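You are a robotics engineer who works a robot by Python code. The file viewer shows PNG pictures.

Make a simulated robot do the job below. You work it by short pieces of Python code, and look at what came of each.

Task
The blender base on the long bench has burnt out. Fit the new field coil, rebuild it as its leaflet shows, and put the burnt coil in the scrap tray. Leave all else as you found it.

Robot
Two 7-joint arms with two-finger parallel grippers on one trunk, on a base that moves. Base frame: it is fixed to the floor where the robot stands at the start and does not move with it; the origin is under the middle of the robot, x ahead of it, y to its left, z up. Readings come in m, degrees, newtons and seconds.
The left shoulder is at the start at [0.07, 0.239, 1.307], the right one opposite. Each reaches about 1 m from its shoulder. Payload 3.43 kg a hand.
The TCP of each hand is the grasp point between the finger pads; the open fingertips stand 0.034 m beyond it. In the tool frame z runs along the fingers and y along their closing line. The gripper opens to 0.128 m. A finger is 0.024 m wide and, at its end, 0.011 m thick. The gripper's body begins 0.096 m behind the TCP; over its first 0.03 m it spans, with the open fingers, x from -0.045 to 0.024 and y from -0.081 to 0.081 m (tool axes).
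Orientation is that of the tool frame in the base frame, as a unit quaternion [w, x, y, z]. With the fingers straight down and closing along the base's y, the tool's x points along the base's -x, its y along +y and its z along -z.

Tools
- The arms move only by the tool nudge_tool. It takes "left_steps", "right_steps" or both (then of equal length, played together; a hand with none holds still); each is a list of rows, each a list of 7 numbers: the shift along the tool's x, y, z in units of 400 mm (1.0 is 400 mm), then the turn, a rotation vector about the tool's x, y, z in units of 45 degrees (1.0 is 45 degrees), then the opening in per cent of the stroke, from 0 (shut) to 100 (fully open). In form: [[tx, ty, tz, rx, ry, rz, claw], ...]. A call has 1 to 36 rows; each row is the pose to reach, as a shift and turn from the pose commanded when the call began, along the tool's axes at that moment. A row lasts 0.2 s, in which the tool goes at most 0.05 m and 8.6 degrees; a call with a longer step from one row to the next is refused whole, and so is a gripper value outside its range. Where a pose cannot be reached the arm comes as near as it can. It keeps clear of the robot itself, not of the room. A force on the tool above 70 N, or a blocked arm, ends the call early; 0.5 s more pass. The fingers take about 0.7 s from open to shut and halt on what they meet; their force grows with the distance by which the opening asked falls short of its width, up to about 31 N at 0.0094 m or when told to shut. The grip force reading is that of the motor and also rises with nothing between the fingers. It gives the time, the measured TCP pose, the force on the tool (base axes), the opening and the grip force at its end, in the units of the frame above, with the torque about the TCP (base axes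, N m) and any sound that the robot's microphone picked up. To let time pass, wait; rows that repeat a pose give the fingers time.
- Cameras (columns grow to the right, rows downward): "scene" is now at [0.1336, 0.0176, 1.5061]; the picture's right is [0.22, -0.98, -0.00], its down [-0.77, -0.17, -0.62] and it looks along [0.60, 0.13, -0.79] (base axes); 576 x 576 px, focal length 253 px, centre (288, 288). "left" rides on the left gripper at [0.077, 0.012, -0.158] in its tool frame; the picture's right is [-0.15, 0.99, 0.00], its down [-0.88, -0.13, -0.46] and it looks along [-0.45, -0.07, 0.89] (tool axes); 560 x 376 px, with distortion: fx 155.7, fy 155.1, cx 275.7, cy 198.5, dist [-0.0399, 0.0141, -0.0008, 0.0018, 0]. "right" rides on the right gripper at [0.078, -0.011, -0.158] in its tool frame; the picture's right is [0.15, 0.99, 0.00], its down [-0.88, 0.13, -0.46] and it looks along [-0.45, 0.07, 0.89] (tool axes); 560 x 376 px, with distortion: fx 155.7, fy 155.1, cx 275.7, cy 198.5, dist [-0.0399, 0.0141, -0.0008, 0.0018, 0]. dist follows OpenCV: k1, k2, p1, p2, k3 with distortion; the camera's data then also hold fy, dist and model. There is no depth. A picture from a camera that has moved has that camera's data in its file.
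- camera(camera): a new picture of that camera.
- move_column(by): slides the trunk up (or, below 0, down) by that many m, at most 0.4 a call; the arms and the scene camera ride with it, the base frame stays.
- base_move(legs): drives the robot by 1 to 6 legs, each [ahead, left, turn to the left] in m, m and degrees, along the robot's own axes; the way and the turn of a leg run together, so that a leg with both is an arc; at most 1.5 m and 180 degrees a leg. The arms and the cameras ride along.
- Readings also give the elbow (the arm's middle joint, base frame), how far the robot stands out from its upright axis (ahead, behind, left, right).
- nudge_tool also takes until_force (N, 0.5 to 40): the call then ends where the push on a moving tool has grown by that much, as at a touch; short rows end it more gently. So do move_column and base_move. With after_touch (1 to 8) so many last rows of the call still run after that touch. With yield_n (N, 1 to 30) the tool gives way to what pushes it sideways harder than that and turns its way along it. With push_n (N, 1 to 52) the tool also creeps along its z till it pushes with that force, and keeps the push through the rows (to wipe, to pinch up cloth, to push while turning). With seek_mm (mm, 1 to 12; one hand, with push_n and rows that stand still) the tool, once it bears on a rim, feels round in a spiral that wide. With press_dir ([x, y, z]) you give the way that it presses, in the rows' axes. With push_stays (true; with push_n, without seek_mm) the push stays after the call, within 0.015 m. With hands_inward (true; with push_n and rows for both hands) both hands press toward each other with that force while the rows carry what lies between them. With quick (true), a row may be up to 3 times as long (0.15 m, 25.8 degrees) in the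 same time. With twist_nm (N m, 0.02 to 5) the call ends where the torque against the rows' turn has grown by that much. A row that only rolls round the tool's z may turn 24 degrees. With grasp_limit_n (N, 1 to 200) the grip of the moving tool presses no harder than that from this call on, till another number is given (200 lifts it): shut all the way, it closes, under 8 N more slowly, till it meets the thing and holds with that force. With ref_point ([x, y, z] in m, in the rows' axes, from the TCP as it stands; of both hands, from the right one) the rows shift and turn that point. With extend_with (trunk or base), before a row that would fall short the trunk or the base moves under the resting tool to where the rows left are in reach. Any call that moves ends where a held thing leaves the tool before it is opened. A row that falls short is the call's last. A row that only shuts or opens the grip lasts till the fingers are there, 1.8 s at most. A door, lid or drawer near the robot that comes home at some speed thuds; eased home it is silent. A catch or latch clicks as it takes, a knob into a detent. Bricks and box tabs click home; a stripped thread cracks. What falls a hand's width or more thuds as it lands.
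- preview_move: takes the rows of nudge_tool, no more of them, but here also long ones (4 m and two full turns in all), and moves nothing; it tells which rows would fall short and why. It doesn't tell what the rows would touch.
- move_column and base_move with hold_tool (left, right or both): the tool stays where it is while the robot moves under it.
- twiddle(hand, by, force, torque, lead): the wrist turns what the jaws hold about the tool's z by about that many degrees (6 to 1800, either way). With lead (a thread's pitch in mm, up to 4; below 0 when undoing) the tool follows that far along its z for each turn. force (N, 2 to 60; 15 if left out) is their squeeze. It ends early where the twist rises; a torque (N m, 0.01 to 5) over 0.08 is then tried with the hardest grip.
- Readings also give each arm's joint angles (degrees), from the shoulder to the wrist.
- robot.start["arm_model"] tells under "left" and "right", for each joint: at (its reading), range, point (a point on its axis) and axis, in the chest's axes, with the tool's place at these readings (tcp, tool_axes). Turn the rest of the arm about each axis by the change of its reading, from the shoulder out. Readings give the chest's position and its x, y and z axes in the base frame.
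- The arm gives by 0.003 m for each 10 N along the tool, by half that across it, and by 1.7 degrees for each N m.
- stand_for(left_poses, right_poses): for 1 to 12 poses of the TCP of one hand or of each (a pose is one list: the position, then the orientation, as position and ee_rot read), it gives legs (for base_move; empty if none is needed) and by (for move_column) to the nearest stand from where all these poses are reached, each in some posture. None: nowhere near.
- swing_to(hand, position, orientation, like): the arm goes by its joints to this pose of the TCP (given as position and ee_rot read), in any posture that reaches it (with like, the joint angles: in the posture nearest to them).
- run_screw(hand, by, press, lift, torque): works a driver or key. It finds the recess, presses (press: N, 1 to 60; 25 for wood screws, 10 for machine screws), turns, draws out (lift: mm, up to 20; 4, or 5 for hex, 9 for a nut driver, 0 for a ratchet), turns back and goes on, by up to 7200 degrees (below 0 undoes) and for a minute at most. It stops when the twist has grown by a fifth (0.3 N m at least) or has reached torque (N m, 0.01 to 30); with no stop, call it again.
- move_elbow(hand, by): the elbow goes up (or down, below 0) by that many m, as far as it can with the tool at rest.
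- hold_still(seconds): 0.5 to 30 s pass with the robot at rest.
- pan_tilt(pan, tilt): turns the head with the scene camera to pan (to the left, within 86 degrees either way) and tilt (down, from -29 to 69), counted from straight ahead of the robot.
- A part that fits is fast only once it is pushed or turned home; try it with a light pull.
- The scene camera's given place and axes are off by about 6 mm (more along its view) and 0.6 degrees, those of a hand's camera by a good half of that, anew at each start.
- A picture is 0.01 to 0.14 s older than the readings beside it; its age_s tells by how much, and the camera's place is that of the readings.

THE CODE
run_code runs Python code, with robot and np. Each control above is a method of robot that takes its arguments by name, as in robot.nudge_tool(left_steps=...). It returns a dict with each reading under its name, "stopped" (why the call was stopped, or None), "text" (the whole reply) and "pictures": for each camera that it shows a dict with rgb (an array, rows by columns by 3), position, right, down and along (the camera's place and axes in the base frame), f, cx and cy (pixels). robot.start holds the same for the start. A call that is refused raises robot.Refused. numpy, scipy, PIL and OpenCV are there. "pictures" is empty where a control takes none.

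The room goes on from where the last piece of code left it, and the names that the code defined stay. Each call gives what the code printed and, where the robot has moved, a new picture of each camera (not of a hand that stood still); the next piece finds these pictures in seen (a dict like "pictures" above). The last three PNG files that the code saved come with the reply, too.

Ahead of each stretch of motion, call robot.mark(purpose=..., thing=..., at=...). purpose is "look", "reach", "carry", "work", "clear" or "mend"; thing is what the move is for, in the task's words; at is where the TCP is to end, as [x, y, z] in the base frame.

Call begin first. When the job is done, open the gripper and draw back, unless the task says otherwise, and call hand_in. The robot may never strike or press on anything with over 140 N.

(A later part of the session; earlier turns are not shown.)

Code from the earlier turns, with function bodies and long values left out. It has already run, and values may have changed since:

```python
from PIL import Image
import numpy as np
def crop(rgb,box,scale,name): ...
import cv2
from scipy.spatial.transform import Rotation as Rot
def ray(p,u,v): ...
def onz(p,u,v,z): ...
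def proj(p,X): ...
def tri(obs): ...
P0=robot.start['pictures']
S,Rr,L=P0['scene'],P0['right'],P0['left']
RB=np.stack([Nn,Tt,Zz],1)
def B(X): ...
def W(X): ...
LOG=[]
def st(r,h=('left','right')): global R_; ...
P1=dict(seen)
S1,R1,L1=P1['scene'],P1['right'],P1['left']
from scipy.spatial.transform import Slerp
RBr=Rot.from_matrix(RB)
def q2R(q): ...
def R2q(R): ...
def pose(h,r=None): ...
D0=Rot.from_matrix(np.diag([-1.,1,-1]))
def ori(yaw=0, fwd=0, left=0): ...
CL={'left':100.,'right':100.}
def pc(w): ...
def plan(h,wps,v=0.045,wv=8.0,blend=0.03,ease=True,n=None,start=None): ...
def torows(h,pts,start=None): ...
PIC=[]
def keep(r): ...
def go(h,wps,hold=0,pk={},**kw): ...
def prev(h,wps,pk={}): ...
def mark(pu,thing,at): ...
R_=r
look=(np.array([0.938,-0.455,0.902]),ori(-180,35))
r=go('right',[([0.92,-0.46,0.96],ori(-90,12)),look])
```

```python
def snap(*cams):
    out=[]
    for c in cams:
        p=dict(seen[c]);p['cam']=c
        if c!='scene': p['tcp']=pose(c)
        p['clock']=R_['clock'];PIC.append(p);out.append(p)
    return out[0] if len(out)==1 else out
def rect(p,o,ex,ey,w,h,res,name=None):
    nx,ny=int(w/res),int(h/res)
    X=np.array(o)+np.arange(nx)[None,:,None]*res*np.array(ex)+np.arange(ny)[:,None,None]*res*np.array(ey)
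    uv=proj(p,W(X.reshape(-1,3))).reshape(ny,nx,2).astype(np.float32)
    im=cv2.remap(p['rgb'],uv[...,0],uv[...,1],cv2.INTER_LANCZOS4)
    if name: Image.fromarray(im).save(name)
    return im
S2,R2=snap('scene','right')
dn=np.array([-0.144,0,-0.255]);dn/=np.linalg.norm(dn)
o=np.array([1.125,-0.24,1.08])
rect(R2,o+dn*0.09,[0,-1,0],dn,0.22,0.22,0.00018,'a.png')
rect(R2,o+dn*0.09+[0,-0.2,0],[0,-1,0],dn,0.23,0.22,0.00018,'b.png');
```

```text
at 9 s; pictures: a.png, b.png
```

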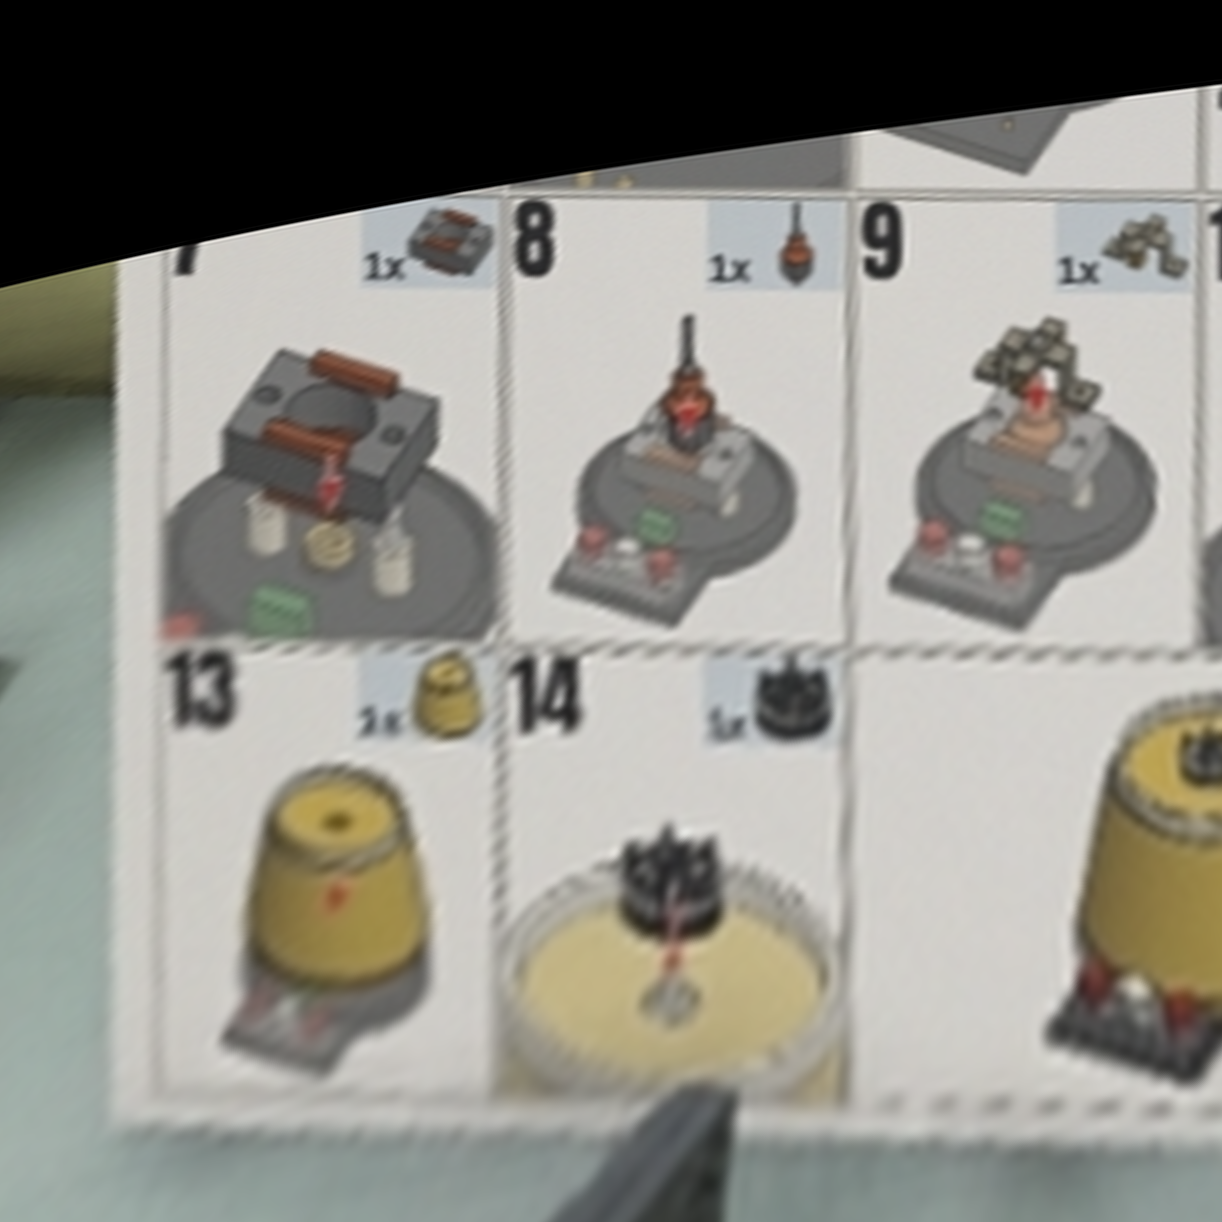

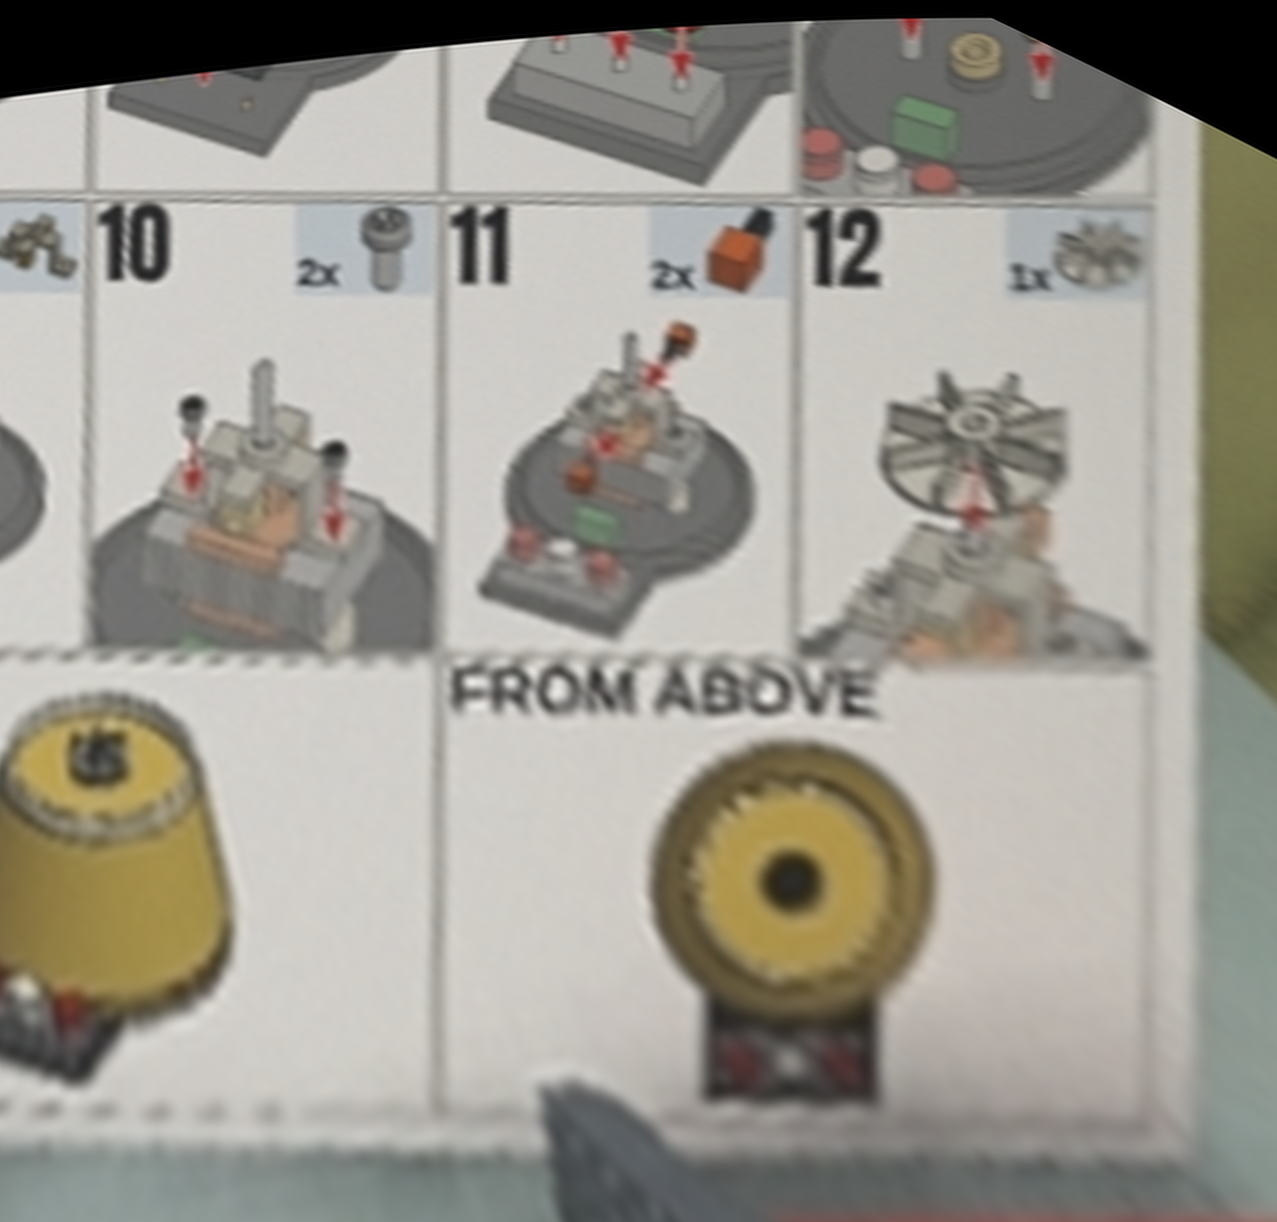

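```python
tgt=np.array([0.725,-0.289,1.025])
mark('reach','blender base coupler',tgt)
r=go('right',[([0.88,-0.42,1.015],ori(-180,18),80),(tgt,ori(-180),pc(0.05))],pk=dict(blend=0.05))
```

```text
t 11.8 stopped None
right B [ 0.7251 -0.288   1.0219] q [0.001, 0.941, 0.338, 0.001] F [-0.1  0.2  0. ] T [ 0.03 -0.03  0.03] w 0.0502 g 0.1 J [75.4, 26.7, -80.1, 121.2, -100.1, 99.4, 92.7]
at 12 s; pictures: scene, right
```

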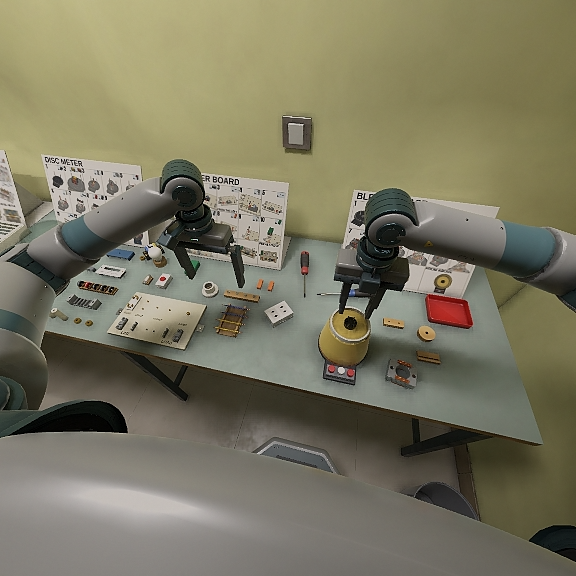

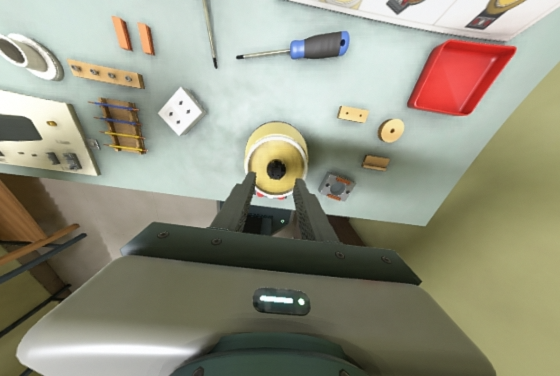

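```python
from PIL import ImageDraw
S3,R3=snap('scene','right')
def zoom(p,box,scale,name=None,pts=None,step=10,gam=1.0):
    rgb=p['rgb'] if isinstance(p,dict) else p
    if gam!=1: rgb=(255*(rgb/255.)**gam).astype(np.uint8)
    im=Image.fromarray(rgb).crop(box);im=im.resize((int(im.width*scale),int(im.height*scale)),Image.BICUBIC)
    d=ImageDraw.Draw(im)
    f=lambda u,v:((u-box[0]+.5)*scale,(v-box[1]+.5)*scale)
    for u in range(-(-box[0]//step)*step,box[2],step):
        x,_=f(u,0);d.line([x,0,x,8],fill=(255,0,255));d.text((x+2,8),str(u),fill=(255,0,255))
    for v in range(-(-box[1]//step)*step,box[3],step):
        _,y=f(0,v);d.line([0,y,8,y],fill=(255,0,255));d.text((10,y-5),str(v),fill=(255,0,255))
    if pts is not None:
        for u,v in pts:
            x,y=f(u,v);d.ellipse([x-1.5,y-1.5,x+1.5,y+1.5],fill=(0,255,255))
    if name: im.save(name)
    return im
def side(ims,name):
    w=sum(i.width for i in ims);h=max(i.height for i in ims);o=Image.new('RGB',(w,h));x=0
    for i in ims:o.paste(i,(x,0));x+=i.width
    o.save(name)
for p in PIC:
    if 'tcp' in p:
        t,R=p['tcp'];C=np.stack([B(p['right']),B(p['down']),B(p['along'])],1)
        print(p['cam'],R.inv().apply(B(p['position'])-t),Rot.from_matrix(R.inv().as_matrix()@C).as_rotvec(degrees=True))
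zoom(R3,(225,95,415,215),7,'a.png')
zoom(R3,(60,0,260,145),6,'b.png')
zoom(R1,(370,60,560,240),6,'c.png');
```

```text
right [ 0.0779 -0.0116 -0.1573] [-22.2551 -19.3758  79.9722]
left [ 0.0784  0.011  -0.1581] [-20.0375 -23.3042  96.3828]
right [ 0.0767 -0.0106 -0.1576] [-22.4191 -19.1906  79.9531]
left [ 0.078   0.0125 -0.1572] [-20.1667 -23.3542  96.3938]
right [ 0.0765 -0.0111 -0.1579] [-22.3458 -19.259   79.8404]
right [ 0.0775 -0.0106 -0.158 ] [-22.2223 -19.2979  80.0357]
at 12 s; pictures: a.png, b.png, c.png
```

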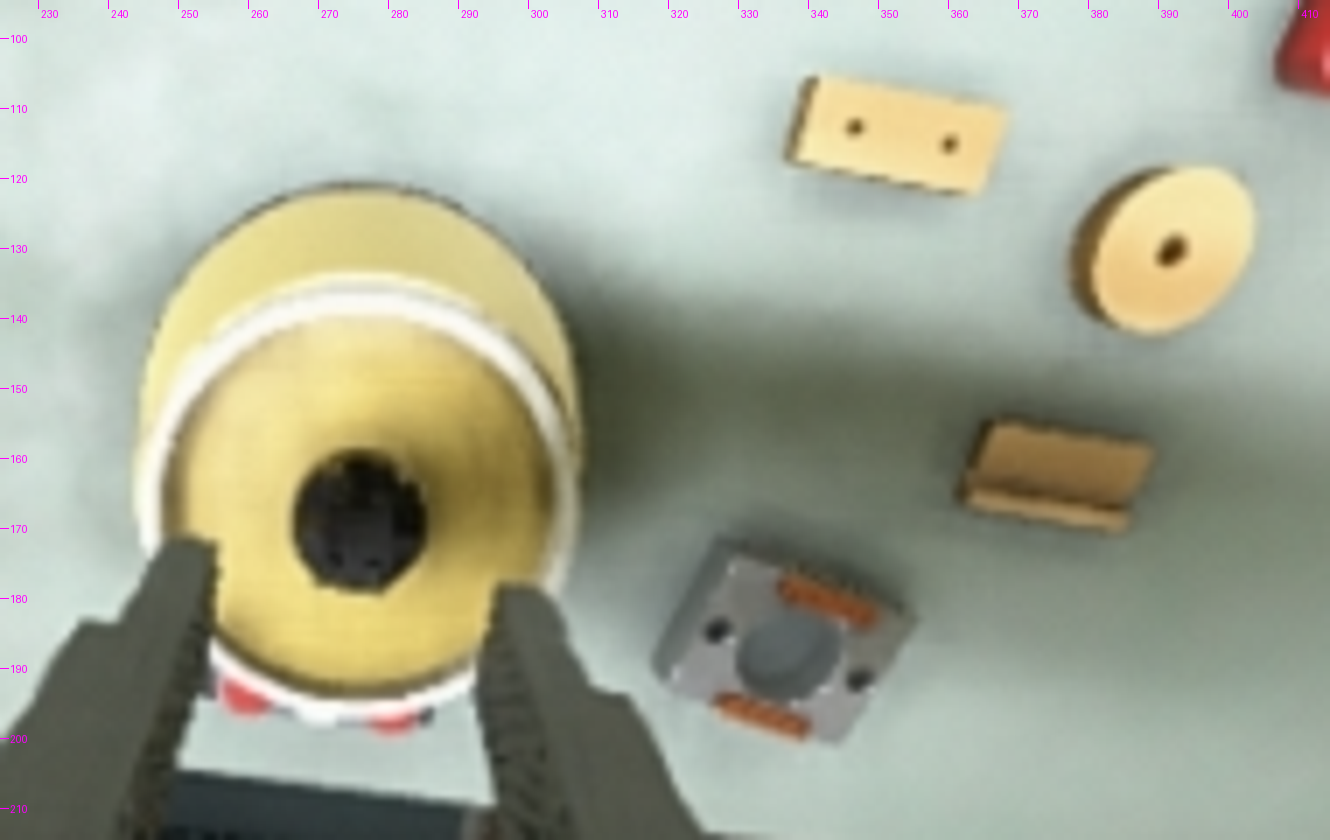

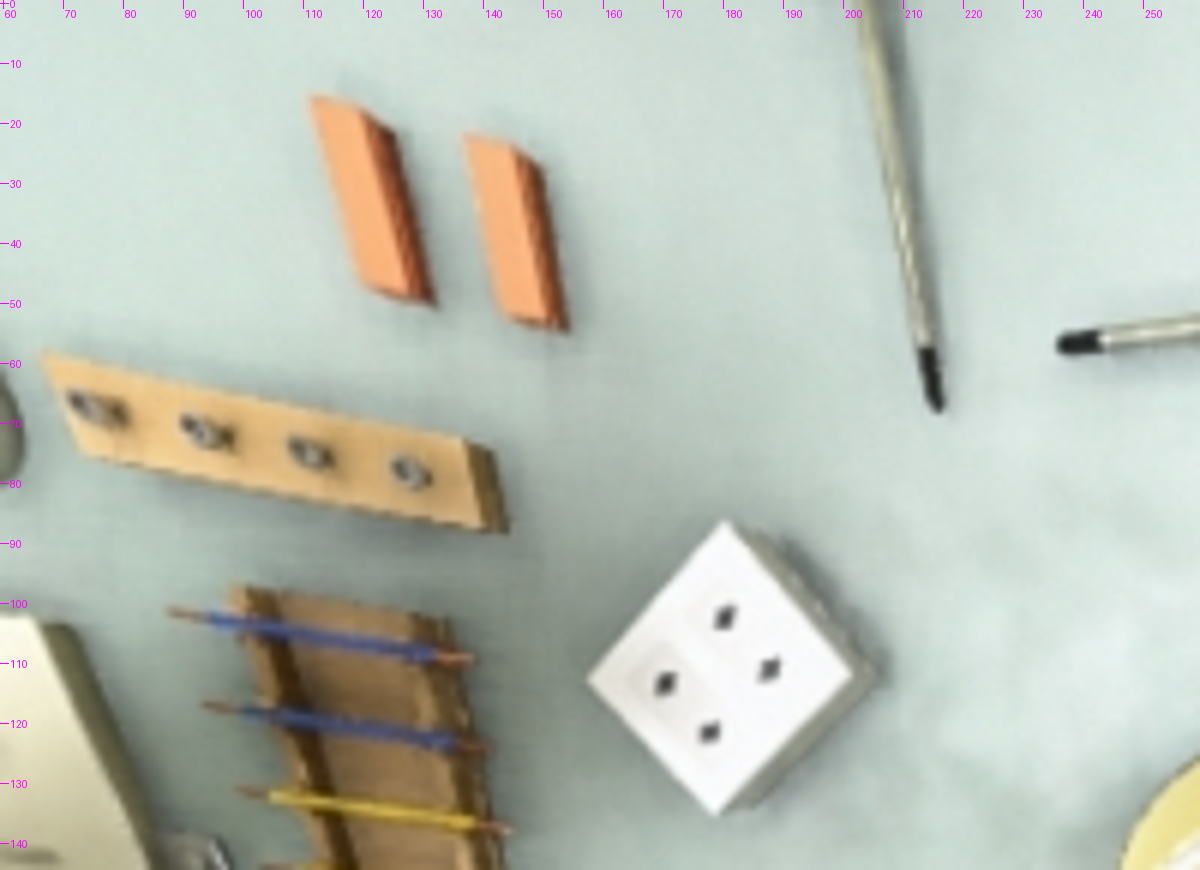

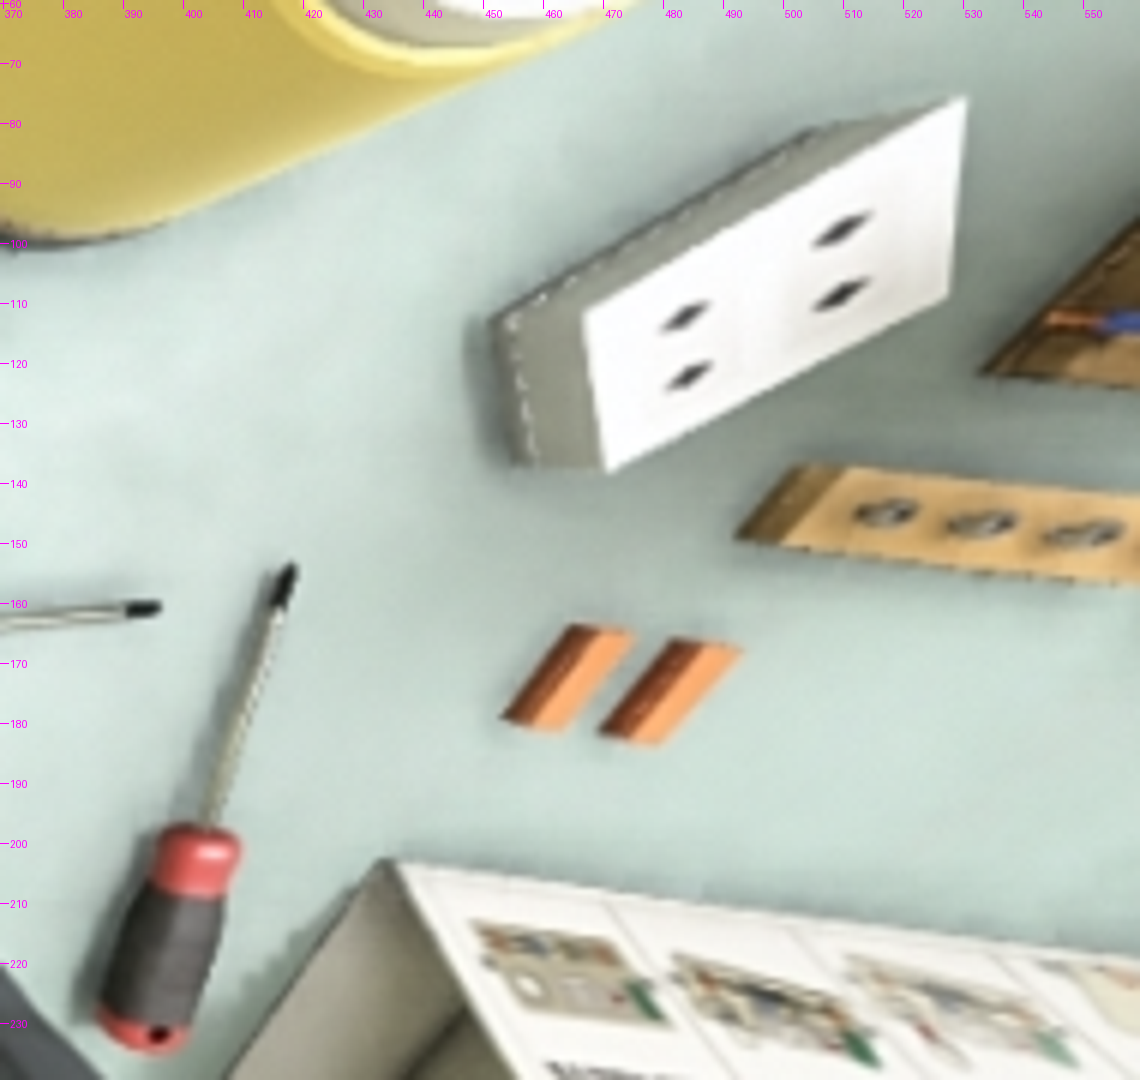

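```python
def blob(p,u,v,rad=3,dark=True,ch=None,it=4):
    g=p['rgb'].astype(float);g=g.mean(2) if ch is None else g@np.array(ch)
    if not dark:g=-g
    for _ in range(it):
        u0,v0=int(round(u)),int(round(v));k=int(np.ceil(rad))+1
        yy,xx=np.mgrid[v0-k:v0+k+1,u0-k:u0+k+1];w=g[v0-k:v0+k+1,u0-k:u0+k+1]
        rr=np.hypot(xx-u,yy-v);bg=np.median(w[(rr>rad-0.5)&(rr<rad+1)])
        m=np.clip(bg-w,0,None)*(rr<=rad);m=np.clip(m-0.2*m.max(),0,None)
        u,v=(m*xx).sum()/m.sum(),(m*yy).sum()/m.sum()
    return float(u),float(v)
Rr0,L0,S0=[ [p for p in PIC if p['cam']==c][0] for c in ('right','left','scene')]
R1,L1,S1=[ [p for p in PIC if p['cam']==c][1] for c in ('right','left','scene')]
for p in PIC:
    if p['cam']=='scene': print(B(p['position']),p['along'])
for r_ in LOG: print(B(r_['chest position']),r_['robot x, y, heading'])
side([zoom(R1,(210,60,320,130),6),zoom(L1,(185,155,240,205),8)],'a.png')
side([zoom(S3,(255,290,305,335),8),zoom(S3,(375,310,445,395),8)],'b.png')
side([zoom(R2,(0,80,250,300),4),zoom(L1,(20,190,130,230),5)],'c.png')
```

```text
[ 0.1142 -0.0716  1.5061] [ 0.6024  0.1333 -0.787 ]
[ 0.3791 -0.2037  1.5062] [ 0.3787  0.4874 -0.7868]
[ 0.3789 -0.2039  1.5069] [ 0.3788  0.4875 -0.7867]
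[ 0.379  -0.203   1.5063] [ 0.3791  0.487  -0.7868]
[ 0.2513 -0.2205  1.3086] [0.3303, -0.0144, 39.8]
[ 0.2501 -0.2208  1.3065] [0.3303, -0.0144, 39.8]
at 12 s; pictures: a.png, b.png, c.png
```

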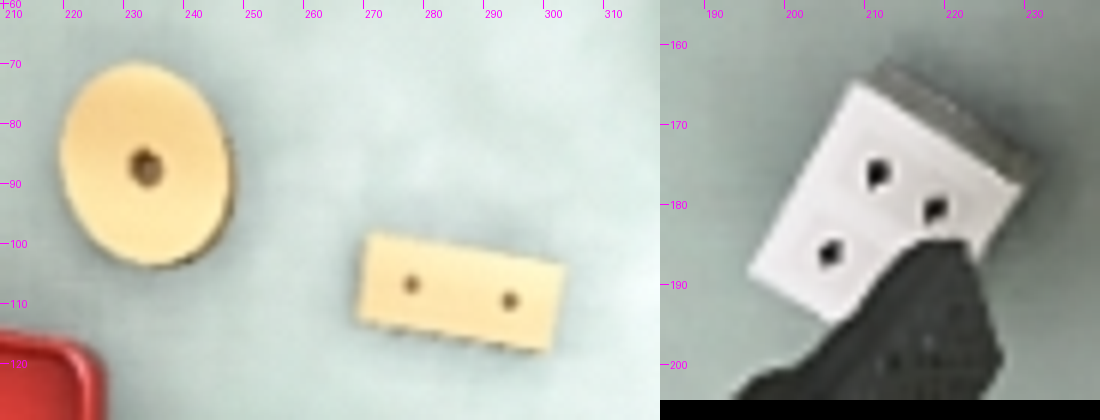

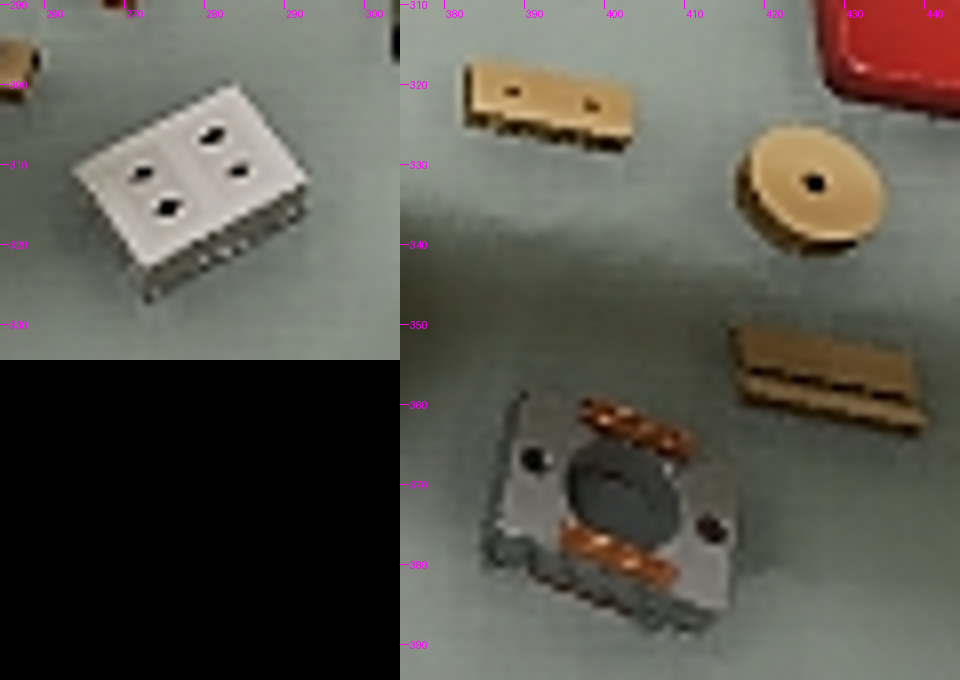

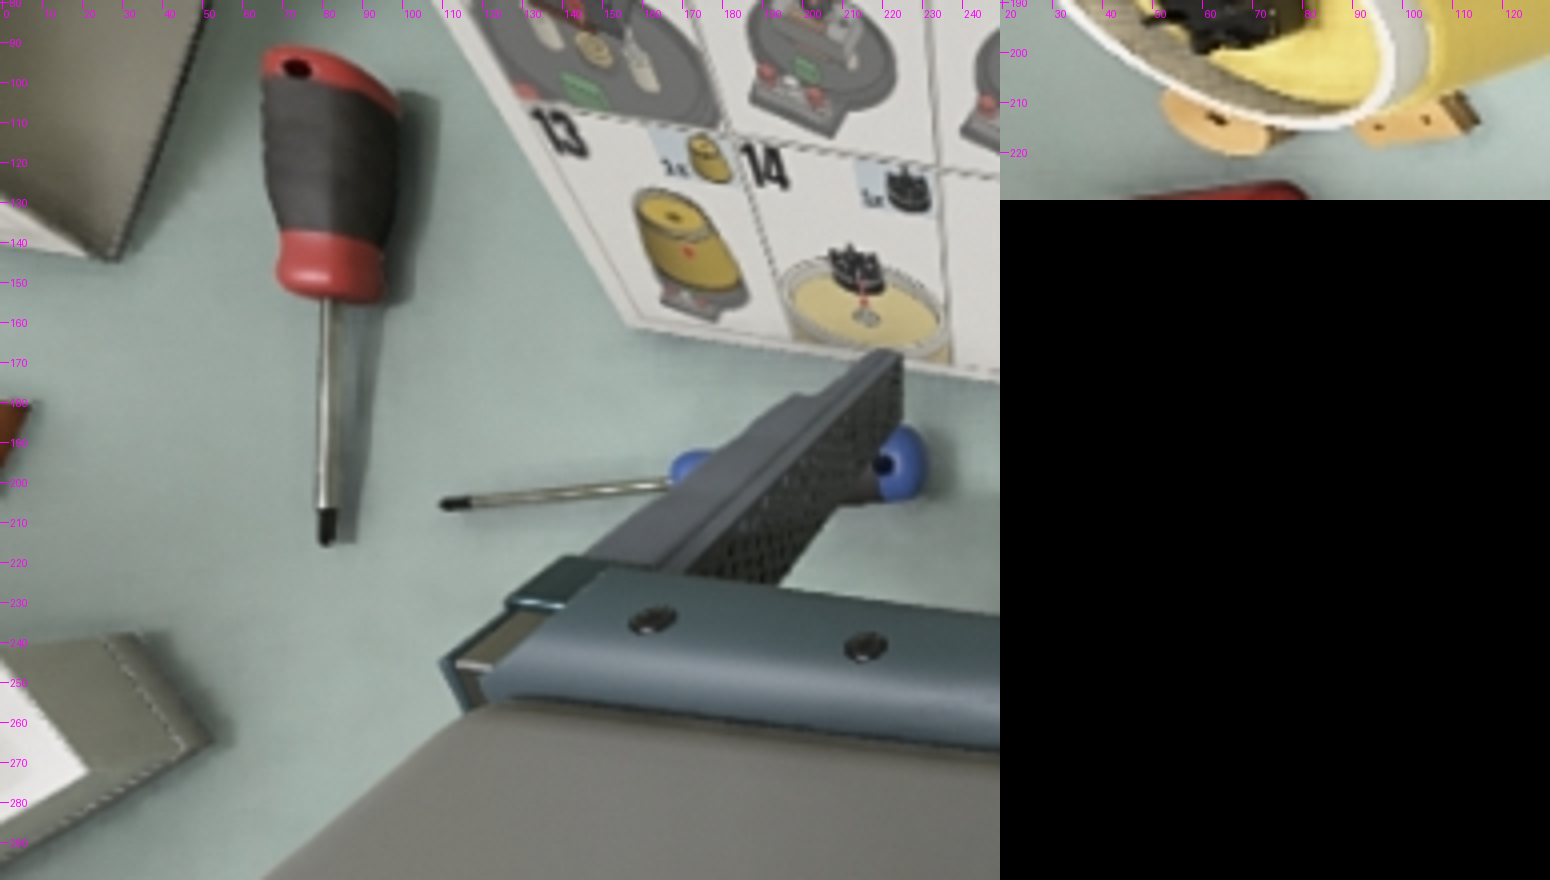

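```python
from scipy.optimize import least_squares
OBS=[]
def ob(name,p,u,v,rad=None,sig=0.25,**k):
    if rad: u,v=blob(p,u,v,rad,**k)
    OBS.append((name,p,u,v,sig));return u,v
for p,d in [(R3,dict(sA=(180.3,102.3),sB=(187.6,110.8),sC=(170.3,113.3),sD=(177.7,121.5),hL=(346.6,112.6),hR=(360.2,115.2),puck=(391.9,130.2),cL=(326.8,184.5),cR=(347.2,191.5))),
            (R1,dict(sA=(484.3,122),sB=(483.6,112),sC=(509.5,108.5),sD=(509.7,97.7),hL=(294.3,109.6),hR=(278,106.8),puck=(233.7,87.4))),
            (L1,dict(sB=(205.6,186),sD=(211.6,176),sC=(218.8,180.5),hL=(104.8,213.4),hR=(95.3,214.8),puck=(63,213.3))),
            (S3,dict(sA=(281,306.2),sB=(284.2,310.6),sC=(272.3,311.1),sD=(275.3,315.3),hL=(388.5,320.8),hR=(398.4,322.6),puck=(426.3,332.3),cL=(391.1,366.8),cR=(413.2,375.4)))]:
    for n,(u,v) in d.items():
        rad=2.5 if p is S3 or (p is L1 and n[0] in 'hp') else 3.5
        if n=='puck' and p is R1: rad=5
        if n[0]=='s' and p is R1: rad=6
        print(p['cam'],n,np.round(ob(n,p,u,v,rad,sig=0.3 if n!='puck' else 0.5),2))
# driver tips (black ends) and hang holes
for p,u,v in [(R3,239,56.5),(R1,393.3,160.8),(R2,113.3,205.2)]: print(ob('btip',p,u,v,6,sig=0.4))
for p,u,v in [(R3,214.7,62.5),(R1,416.8,157),(R2,81,210.8)]: print(ob('rtip',p,u,v,7,sig=0.4))
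side([zoom(R3,(280,20,360,70),8),zoom(R1,(295,145,365,185),8)],'a.png')
side([zoom(R3,(235,160,315,215),10,pts=proj(R3,W([R3['tcp'][0]+R3['tcp'][1].apply([x,y*0.0251,0.034]) for x in (-.012,.012) for y in (-1,1)])))],'b.png')
side([zoom(R1,(200,155,350,215),9,pts=proj(R1,W([R1['tcp'][0]+R1['tcp'][1].apply([x,y*0.064,0.034]) for x in (-.012,.012) for y in (-1,1)])))],'c.png')
```

```text
right sA [180.37 102.54]
right sB [187.89 111.12]
right sC [170.45 113.47]
right sD [177.86 121.64]
right hL [346.72 112.69]
right hR [360.21 115.14]
right puck [391.91 130.52]
right cL [327.  184.6]
right cR [347.32 191.21]
right sA [484.47 122.16]
right sB [483.76 112.3 ]
right sC [509.63 108.7 ]
right sD [509.75  97.93]
right hL [294.51 109.81]
right hR [278.13 106.98]
right puck [233.75  87.31]
left sB [205.85 186.17]
left sD [211.72 176.17]
left sC [218.88 180.69]
left hL [104.79 213.47]
left hR [ 95.29 215.  ]
left puck [ 62.92 213.3 ]
scene sA [281.09 306.57]
scene sB [284.42 310.91]
scene sC [272.31 311.21]
scene sD [275.55 315.49]
scene hL [388.6 321. ]
scene hR [398.43 322.82]
scene puck [426.35 332.45]
scene cL [391.25 367.06]
scene cR [413.42 375.76]
(239.7894192763758, 56.77825073477247)
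(392.3734308269703, 161.0318364177559)
(114.37005177435012, 205.5094919641894)
(214.90993685609837, 61.747673645729485)
(415.44387519005755, 158.76510544060287)
(83.22399925395753, 209.998647798009)
at 12 s; pictures: a.png, b.png, c.png
```

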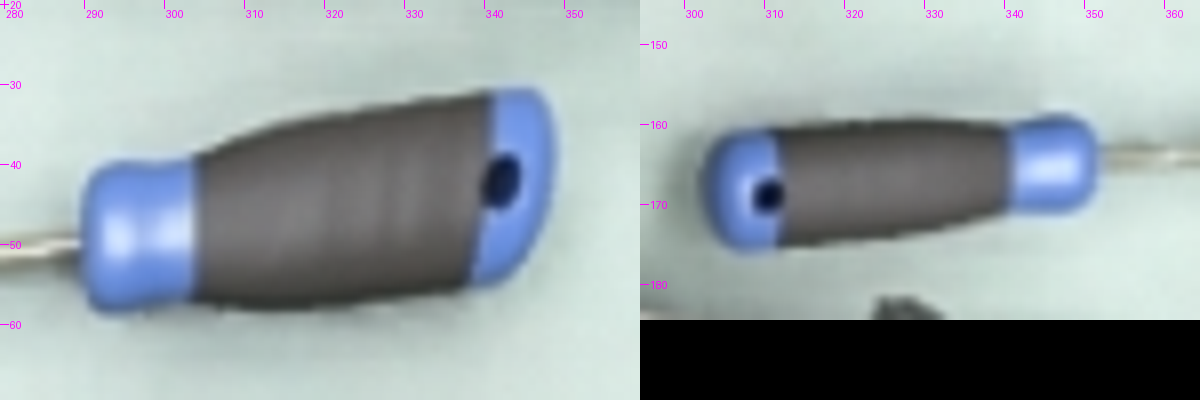

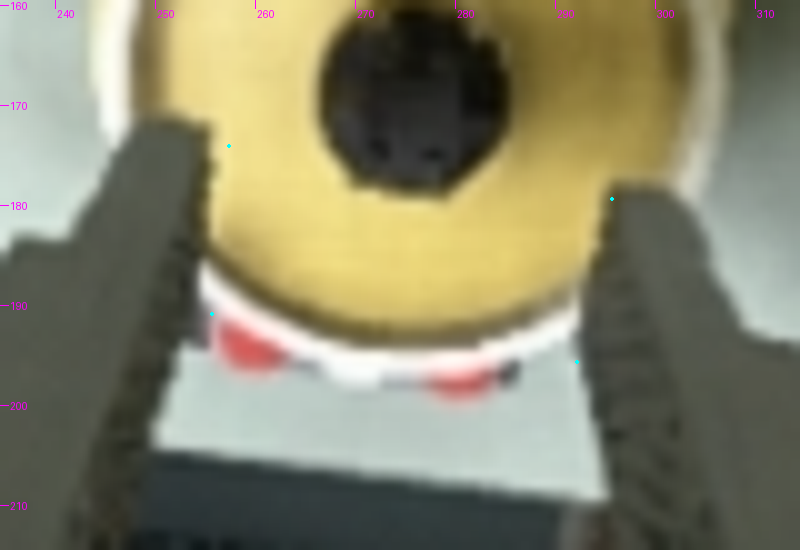

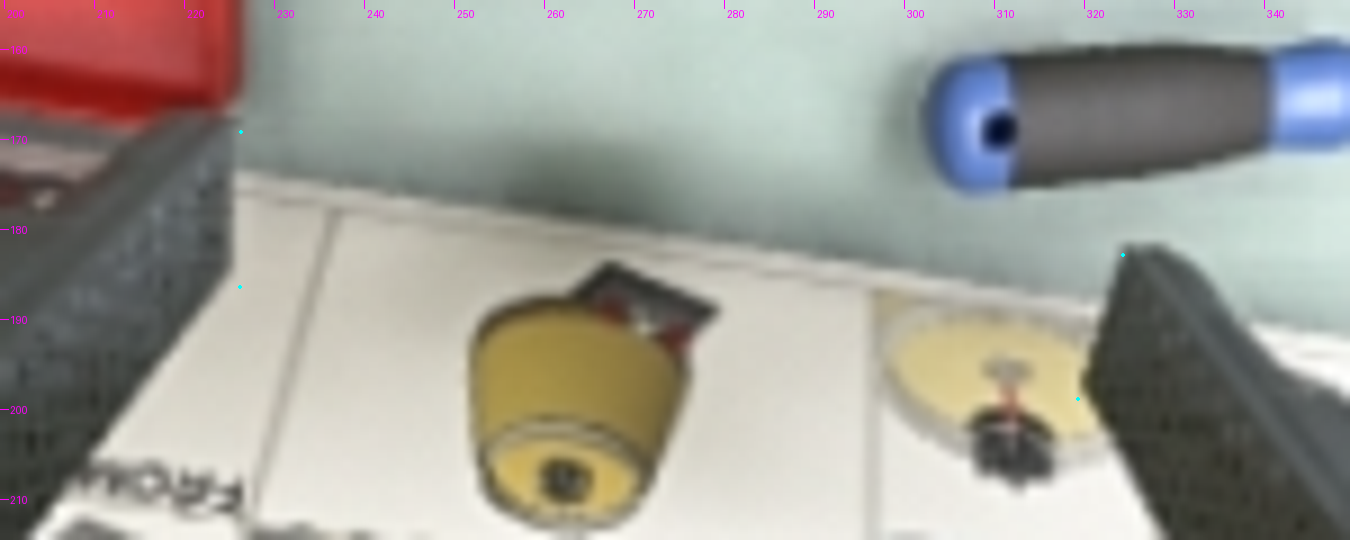

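```python
OBS=[o for o in OBS if o[0] not in('btip','rtip')]
for p,u,v in [(R3,239.2,56.7),(R1,393.2,160.8),(R2,113.3,205.2)]: ob('btip',p,u,v,sig=0.5)
for p,u,v in [(R3,214.7,62.6),(R1,416.8,157.2),(R2,81,210.8)]: ob('rtip',p,u,v,sig=0.5)
for p,u,v in [(R3,342.1,42.2),(R1,310.4,169),(R2,220.2,195.6)]: ob('bhole',p,u,v,sig=0.5)
for p,u,v in [(R1,395.8,231.7),(R2,73.5,96.4)]: ob('rhole',p,u,v,sig=0.5)
FOB=[('right',.128,1,-1,225.6,167.5),('right',.128,-1,-1,225.2,184.5),('right',.128,1,1,324.3,181.8),('right',.128,-1,1,319.6,197.),('right',.0502,1,-1,255.6,171.9),('right',.0502,1,1,295.4,177.8)]
def camB(p): return B(p['position']),Rot.from_matrix(np.stack([B(p['right']),B(p['down']),B(p['along'])],1))
def nominal(c):
    ps=[p for p in PIC if p['cam']==c]
    t=np.mean([p['tcp'][1].inv().apply(camB(p)[0]-p['tcp'][0]) for p in ps],0)
    R=Rot.concatenate([p['tcp'][1].inv()*camB(p)[1] for p in ps]).mean()
    return t,R
def mk(p,o,R):
    q={k:v for k,v in p.items()};M=R.as_matrix()
    q.update(position=W(o),right=W(M[:,0]),down=W(M[:,1]),along=W(M[:,2]));return q
CAL={c:np.zeros(6) for c in('scene','left','right')}
def fix(p,e=None,d=None):
    e=CAL[p['cam']] if e is None else e
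    o,R=camB(p)
    if d is not None: o=o+d[:3];R=Rot.from_rotvec(d[3:])*R
    return mk(p,o+R.apply(e[:3]),R*Rot.from_rotvec(e[3:]))
PT={}
def BA(verbose=True):
    names=sorted({o[0] for o in OBS if sum(q[0]==o[0] for q in OBS)>1});obs=[o for o in OBS if o[0] in names]
    pics=[];[pics.append(o[1]) for o in obs if not any(o[1] is q for q in pics)]
    X0=[B(tri([(fix(o[1]),o[2],o[3]) for o in obs if o[0]==n])[0]) for n in names]
    cams=['scene','left','right'];nom={c:nominal(c) for c in cams[1:]}
    def un(x): return x[:18].reshape(3,6),x[18:20],x[20:20+6*len(pics)].reshape(-1,6),x[20+6*len(pics):].reshape(-1,3)
    idx=[[k for k,o in enumerate(obs) if o[1] is p] for p in pics]
    def res(x):
        E,f,D,X=un(x);out=[];rr=np.zeros((len(obs),2))
        for i,p in enumerate(pics):
            q=fix(p,E[cams.index(p['cam'])],D[i]);ks=idx[i]
            uv=proj(q,W(X[[names.index(obs[k][0]) for k in ks]]))
            rr[ks]=(uv-np.array([obs[k][2:4] for k in ks]))/np.array([[obs[k][4]] for k in ks])
        out.append(rr.ravel())
        for c,w,sx,sy,u,v in FOB:
            t,R=nom[c];e=E[cams.index(c)];p=[p for p in PIC if p['cam']==c][0]
            q=mk(p,t+R.apply(e[:3]),R*Rot.from_rotvec(e[3:]))
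            out.append((proj(q,W([sx*.012,sy*(w/2+f[0]),.034+f[1]]))[0]-[u,v])/0.5)
        out+= [(E/np.array([[.004,.004,.006,.007,.007,.007],[.002,.002,.003,.004,.004,.004],[.002,.002,.003,.004,.004,.004]])).ravel(),f/[.0005,.001],(D/[.0003,.0003,.0003,.0005,.0005,.0005]).ravel()]
        return np.concatenate(out)
    x0=np.r_[np.concatenate([CAL[c] for c in cams]),0,0,np.zeros(6*len(pics)),np.ravel(X0)]
    s=least_squares(res,x0,x_scale=0.001,loss='soft_l1',f_scale=2);E,f,D,X=un(s.x)
    sd=np.sqrt(np.diag(np.linalg.inv(s.jac.T@s.jac)));sE,_,_,sX=un(sd)
    for i,c in enumerate(cams):
        CAL[c]=E[i];print(c,(E[i][:3]*1e3).round(2),np.degrees(E[i][3:]).round(2),'+-',(sE[i][:3]*1e3).round(1),np.degrees(sE[i][3:]).round(2))
    rr=s.fun[:2*len(obs)].reshape(-1,2);print('rms',np.sqrt((rr**2).mean()).round(2),'f',f,'fing',s.fun[2*len(obs):2*len(obs)+2*len(FOB)].round(1))
    for n,x,e in zip(names,X,sX):
        PT[n]=x
        if verbose: print(n,x,(e*1e3).round(1))
    for o,r_ in zip(obs,rr):
        if np.abs(r_).max()>2.5: print('out',o[0],o[1]['cam'],o[1]['clock'],(r_*o[4]).round(1))
BA()
```

```text
scene [0.28 4.17 2.61] [-0.54  0.08  0.21] +- [3.  3.8 2.6] [0.29 0.22 0.16]
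left [0.15 0.15 5.89] [0.04 0.45 0.05] +- [1.6 1.5 3.6] [0.2  0.26 0.14]
right [ 1.89  2.03 -1.07] [-0.26 -0.12 -0.17] +- [0.5 0.7 1.2] [0.16 0.09 0.11]
rms 0.28 f [ 0.0007 -0.0007] fing [-0.3 -0.2  0.4  0.3 -0.2 -0.5 -0.8  1.   0.5 -0.4 -0.1 -0.9]
bhole [ 0.9359 -0.3732  0.8282] [0.8 0.6 2.6]
btip [ 0.8974 -0.1944  0.8052] [0.7 1.4 2.6]
cL [ 0.6779 -0.4229  0.8299] [0.9 1.  2.6]
cR [ 0.6672 -0.4803  0.8275] [0.9 1.2 2.7]
hL [ 0.836  -0.4252  0.8105] [0.4 0.5 2.4]
hR [ 0.8361 -0.4554  0.8102] [0.4 0.6 2.4]
puck [ 0.8177 -0.5364  0.8119] [0.7 1.3 2.8]
rhole [ 1.0595 -0.123   0.8347] [5.  9.9 8. ]
rtip [ 0.8821 -0.1485  0.8057] [0.7 1.6 2.6]
sA [ 0.8053 -0.0873  0.8289] [0.7 1.2 2.1]
sB [ 0.7918 -0.1006  0.8288] [0.7 1.  1.9]
sC [ 0.7827 -0.0646  0.829 ] [0.8 1.1 1.9]
sD [ 0.7694 -0.078   0.829 ] [0.8 1.1 1.9]
at 12 s; pictures: none, as the robot has not moved
```

```python
from scipy.ndimage import map_coordinates,gaussian_filter
def circ(c,r,z,a0=0,a1=360,n=48):
    a=np.radians(np.linspace(a0,a1,n,endpoint=(a1-a0)<360));return np.stack([c[0]+r*np.cos(a),c[1]+r*np.sin(a),np.full(n,z)],1)
def pj(p,X): return proj(fix(p),W(np.atleast_2d(X)))
def oz(p,u,v,z): return B(onz(fix(p),u,v,z))
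def tr(*o):
    X,e=tri([(fix(p),u,v) for p,u,v in o]);return B(X),e
def fitcirc(data,x0):
    def res(x):
        out=[]
        for p,uvs in data:
            c=pj(p,circ(x,x[2],x[3],n=720))
            for uv in uvs:
                d=c-uv;i=np.argmin((d**2).sum(1));t=c[(i+1)%720]-c[i-1];t/=np.linalg.norm(t);out.append(d[i,0]*t[1]-d[i,1]*t[0])
        return np.array(out)
    s=least_squares(res,x0,x_scale=.001,diff_step=1e-4,loss='soft_l1',f_scale=.5);return s.x,np.sqrt((s.fun**2).mean())
def ridge(p,X,ch,rng=3,mode='ridge'):
    g=p['rgb'].astype(float)@np.array(ch);c=pj(p,X);t=np.gradient(c,axis=0);t/=np.linalg.norm(t,axis=1)[:,None];nn=np.stack([t[:,1],-t[:,0]],1)
    s=np.arange(-rng,rng+.01,.1);out=[]
    for a,b in zip(c,nn):
        q=a+s[:,None]*b
        if q.min()<1 or q[:,0].max()>g.shape[1]-2 or q[:,1].max()>g.shape[0]-2: continue
        v=map_coordinates(g,[q[:,1],q[:,0]],order=3,mode='nearest');v=gaussian_filter(v,4,mode='nearest')
        if mode!='ridge': v=np.abs(np.gradient(v))
        i=np.argmax(v)
        if 0<i<len(s)-1: out.append(q[i])
    return np.array(out)
c=np.array([0.722,-0.286]);x=[*c,0.043,0.95]
for it in range(3):
    data=[(p,ridge(p,circ(x,x[2],x[3],*a),[0,0,1],rng=4 if it==0 else 2.5)) for p,a in [(R3,(-100,100)),(L1,(0,360)),(S1,(0,360))]]
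    x,e=fitcirc(data,x);print(x,e)
rim=x
def show(specs,name):
    side([zoom(p,box,sc,pts=pj(p,np.vstack(X)) if X is not None else None,gam=g[0] if g else 1) for p,box,sc,X,*g in specs],name)
XX=[circ(x,x[2],x[3]),circ(x,.0125,0.936,n=24),circ(x,.0125,0.955,n=24),circ(x,.066,.81),circ(x,.04,.935)]
show([(R3,(235,112,315,205),7,XX),(L1,(15,110,170,225),6,XX)],'a.png')
show([(S1,(312,298,377,390),8,XX),(Rr0,(415,160,560,280),6,XX)],'b.png')
```

```text
[ 0.7194 -0.2872  0.0468  0.9479] 1.9431169746383583
[ 0.7193 -0.2872  0.0473  0.9474] 0.9700518944616218
[ 0.7197 -0.2873  0.0476  0.9466] 1.056240254228246
at 12 s; pictures: a.png, b.png
```

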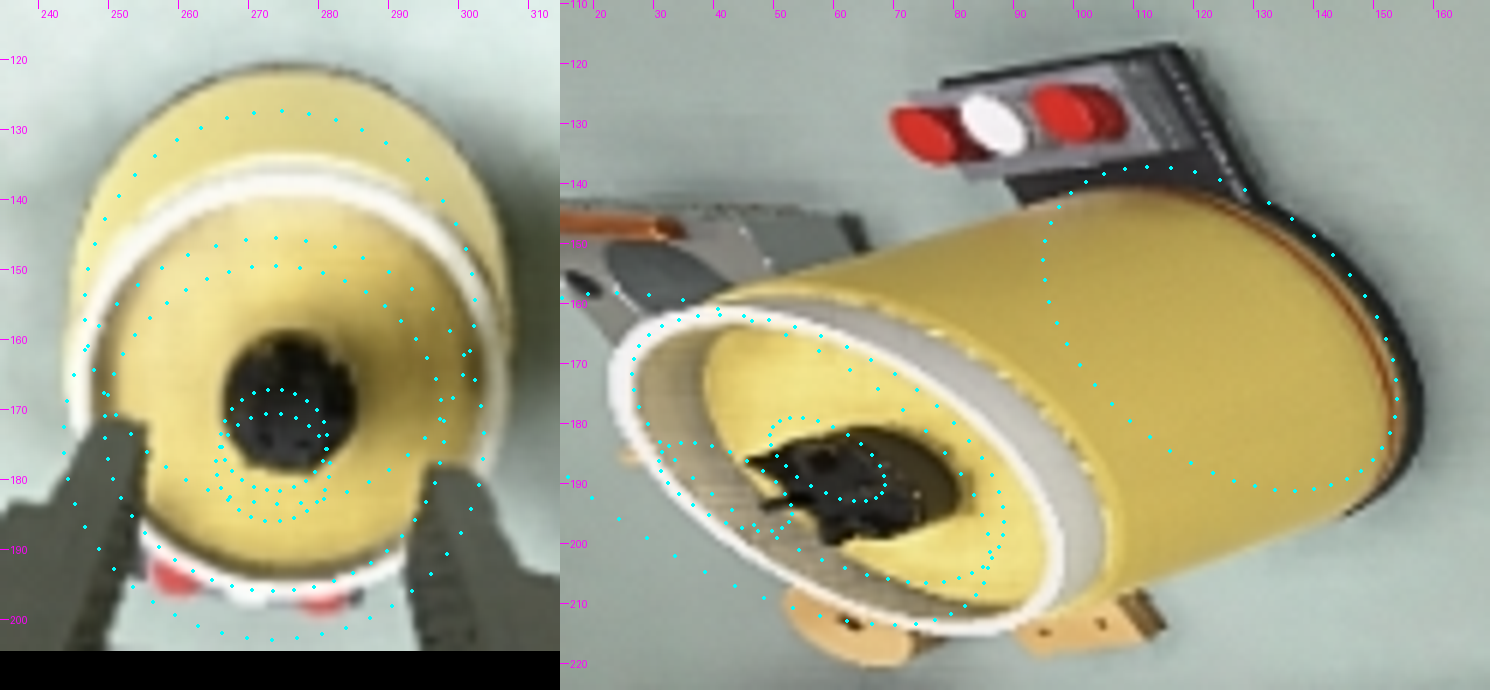

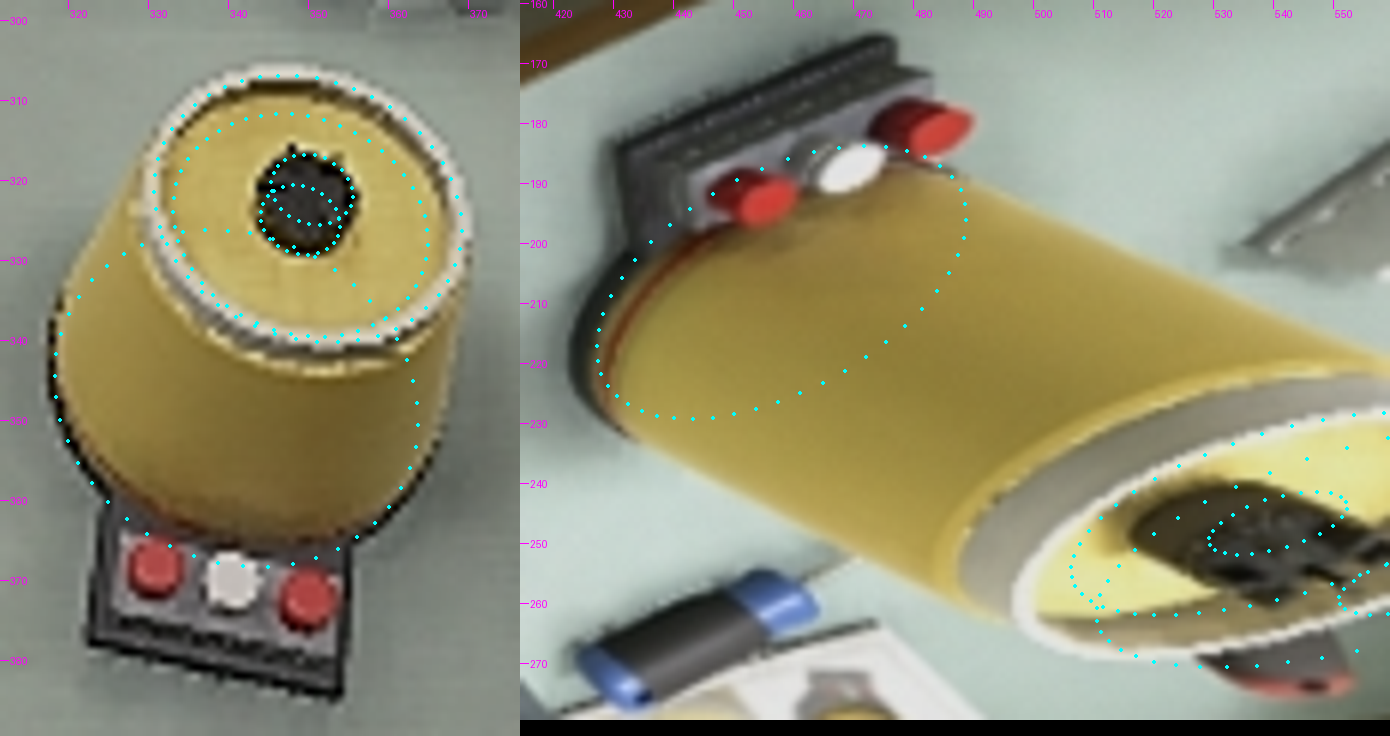

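```python
data=[(R3,np.array([(275.5,137.5),(246,165),(304.8,165),(274,195.3),(254,146),(296,146)])),(L1,np.array([(24,174),(45,162),(97,201),(84,214),(50,203),(72,171)])),(S1,np.array([(346,306.5),(329.7,322),(352,340.5),(369.3,326)]))]
x,e=fitcirc(data,[0.727,-0.288,0.047,0.935]);print(x,e)
for it in range(2):
    data=[(p,ridge(p,circ(x,x[2],x[3],*a),[0,0,1],rng=2)) for p,a in [(R3,(-100,100)),(R3,(160,200)),(L1,(0,360)),(S1,(0,360))]]
    x,e=fitcirc(data,x);print(x,e)
rim=x
XX=[circ(x,x[2],x[3]),circ(x,.015,0.927,n=24),circ(x,.015,0.938,n=24),circ(x,.070,.808),circ(x,.045,.925)]
show([(R3,(235,112,315,205),7,XX),(L1,(15,110,170,225),6,XX)],'a.png')
show([(S1,(312,298,377,390),8,XX),(Rr0,(415,160,560,280),6,XX)],'b.png')
```

```text
[ 0.7282 -0.2887  0.0486  0.9339] 0.45354734532576246
[ 0.7284 -0.2892  0.049   0.9335] 0.25613634606251795
[ 0.7284 -0.2892  0.0491  0.9335] 0.2549984945037981
at 12 s; pictures: a.png, b.png
```

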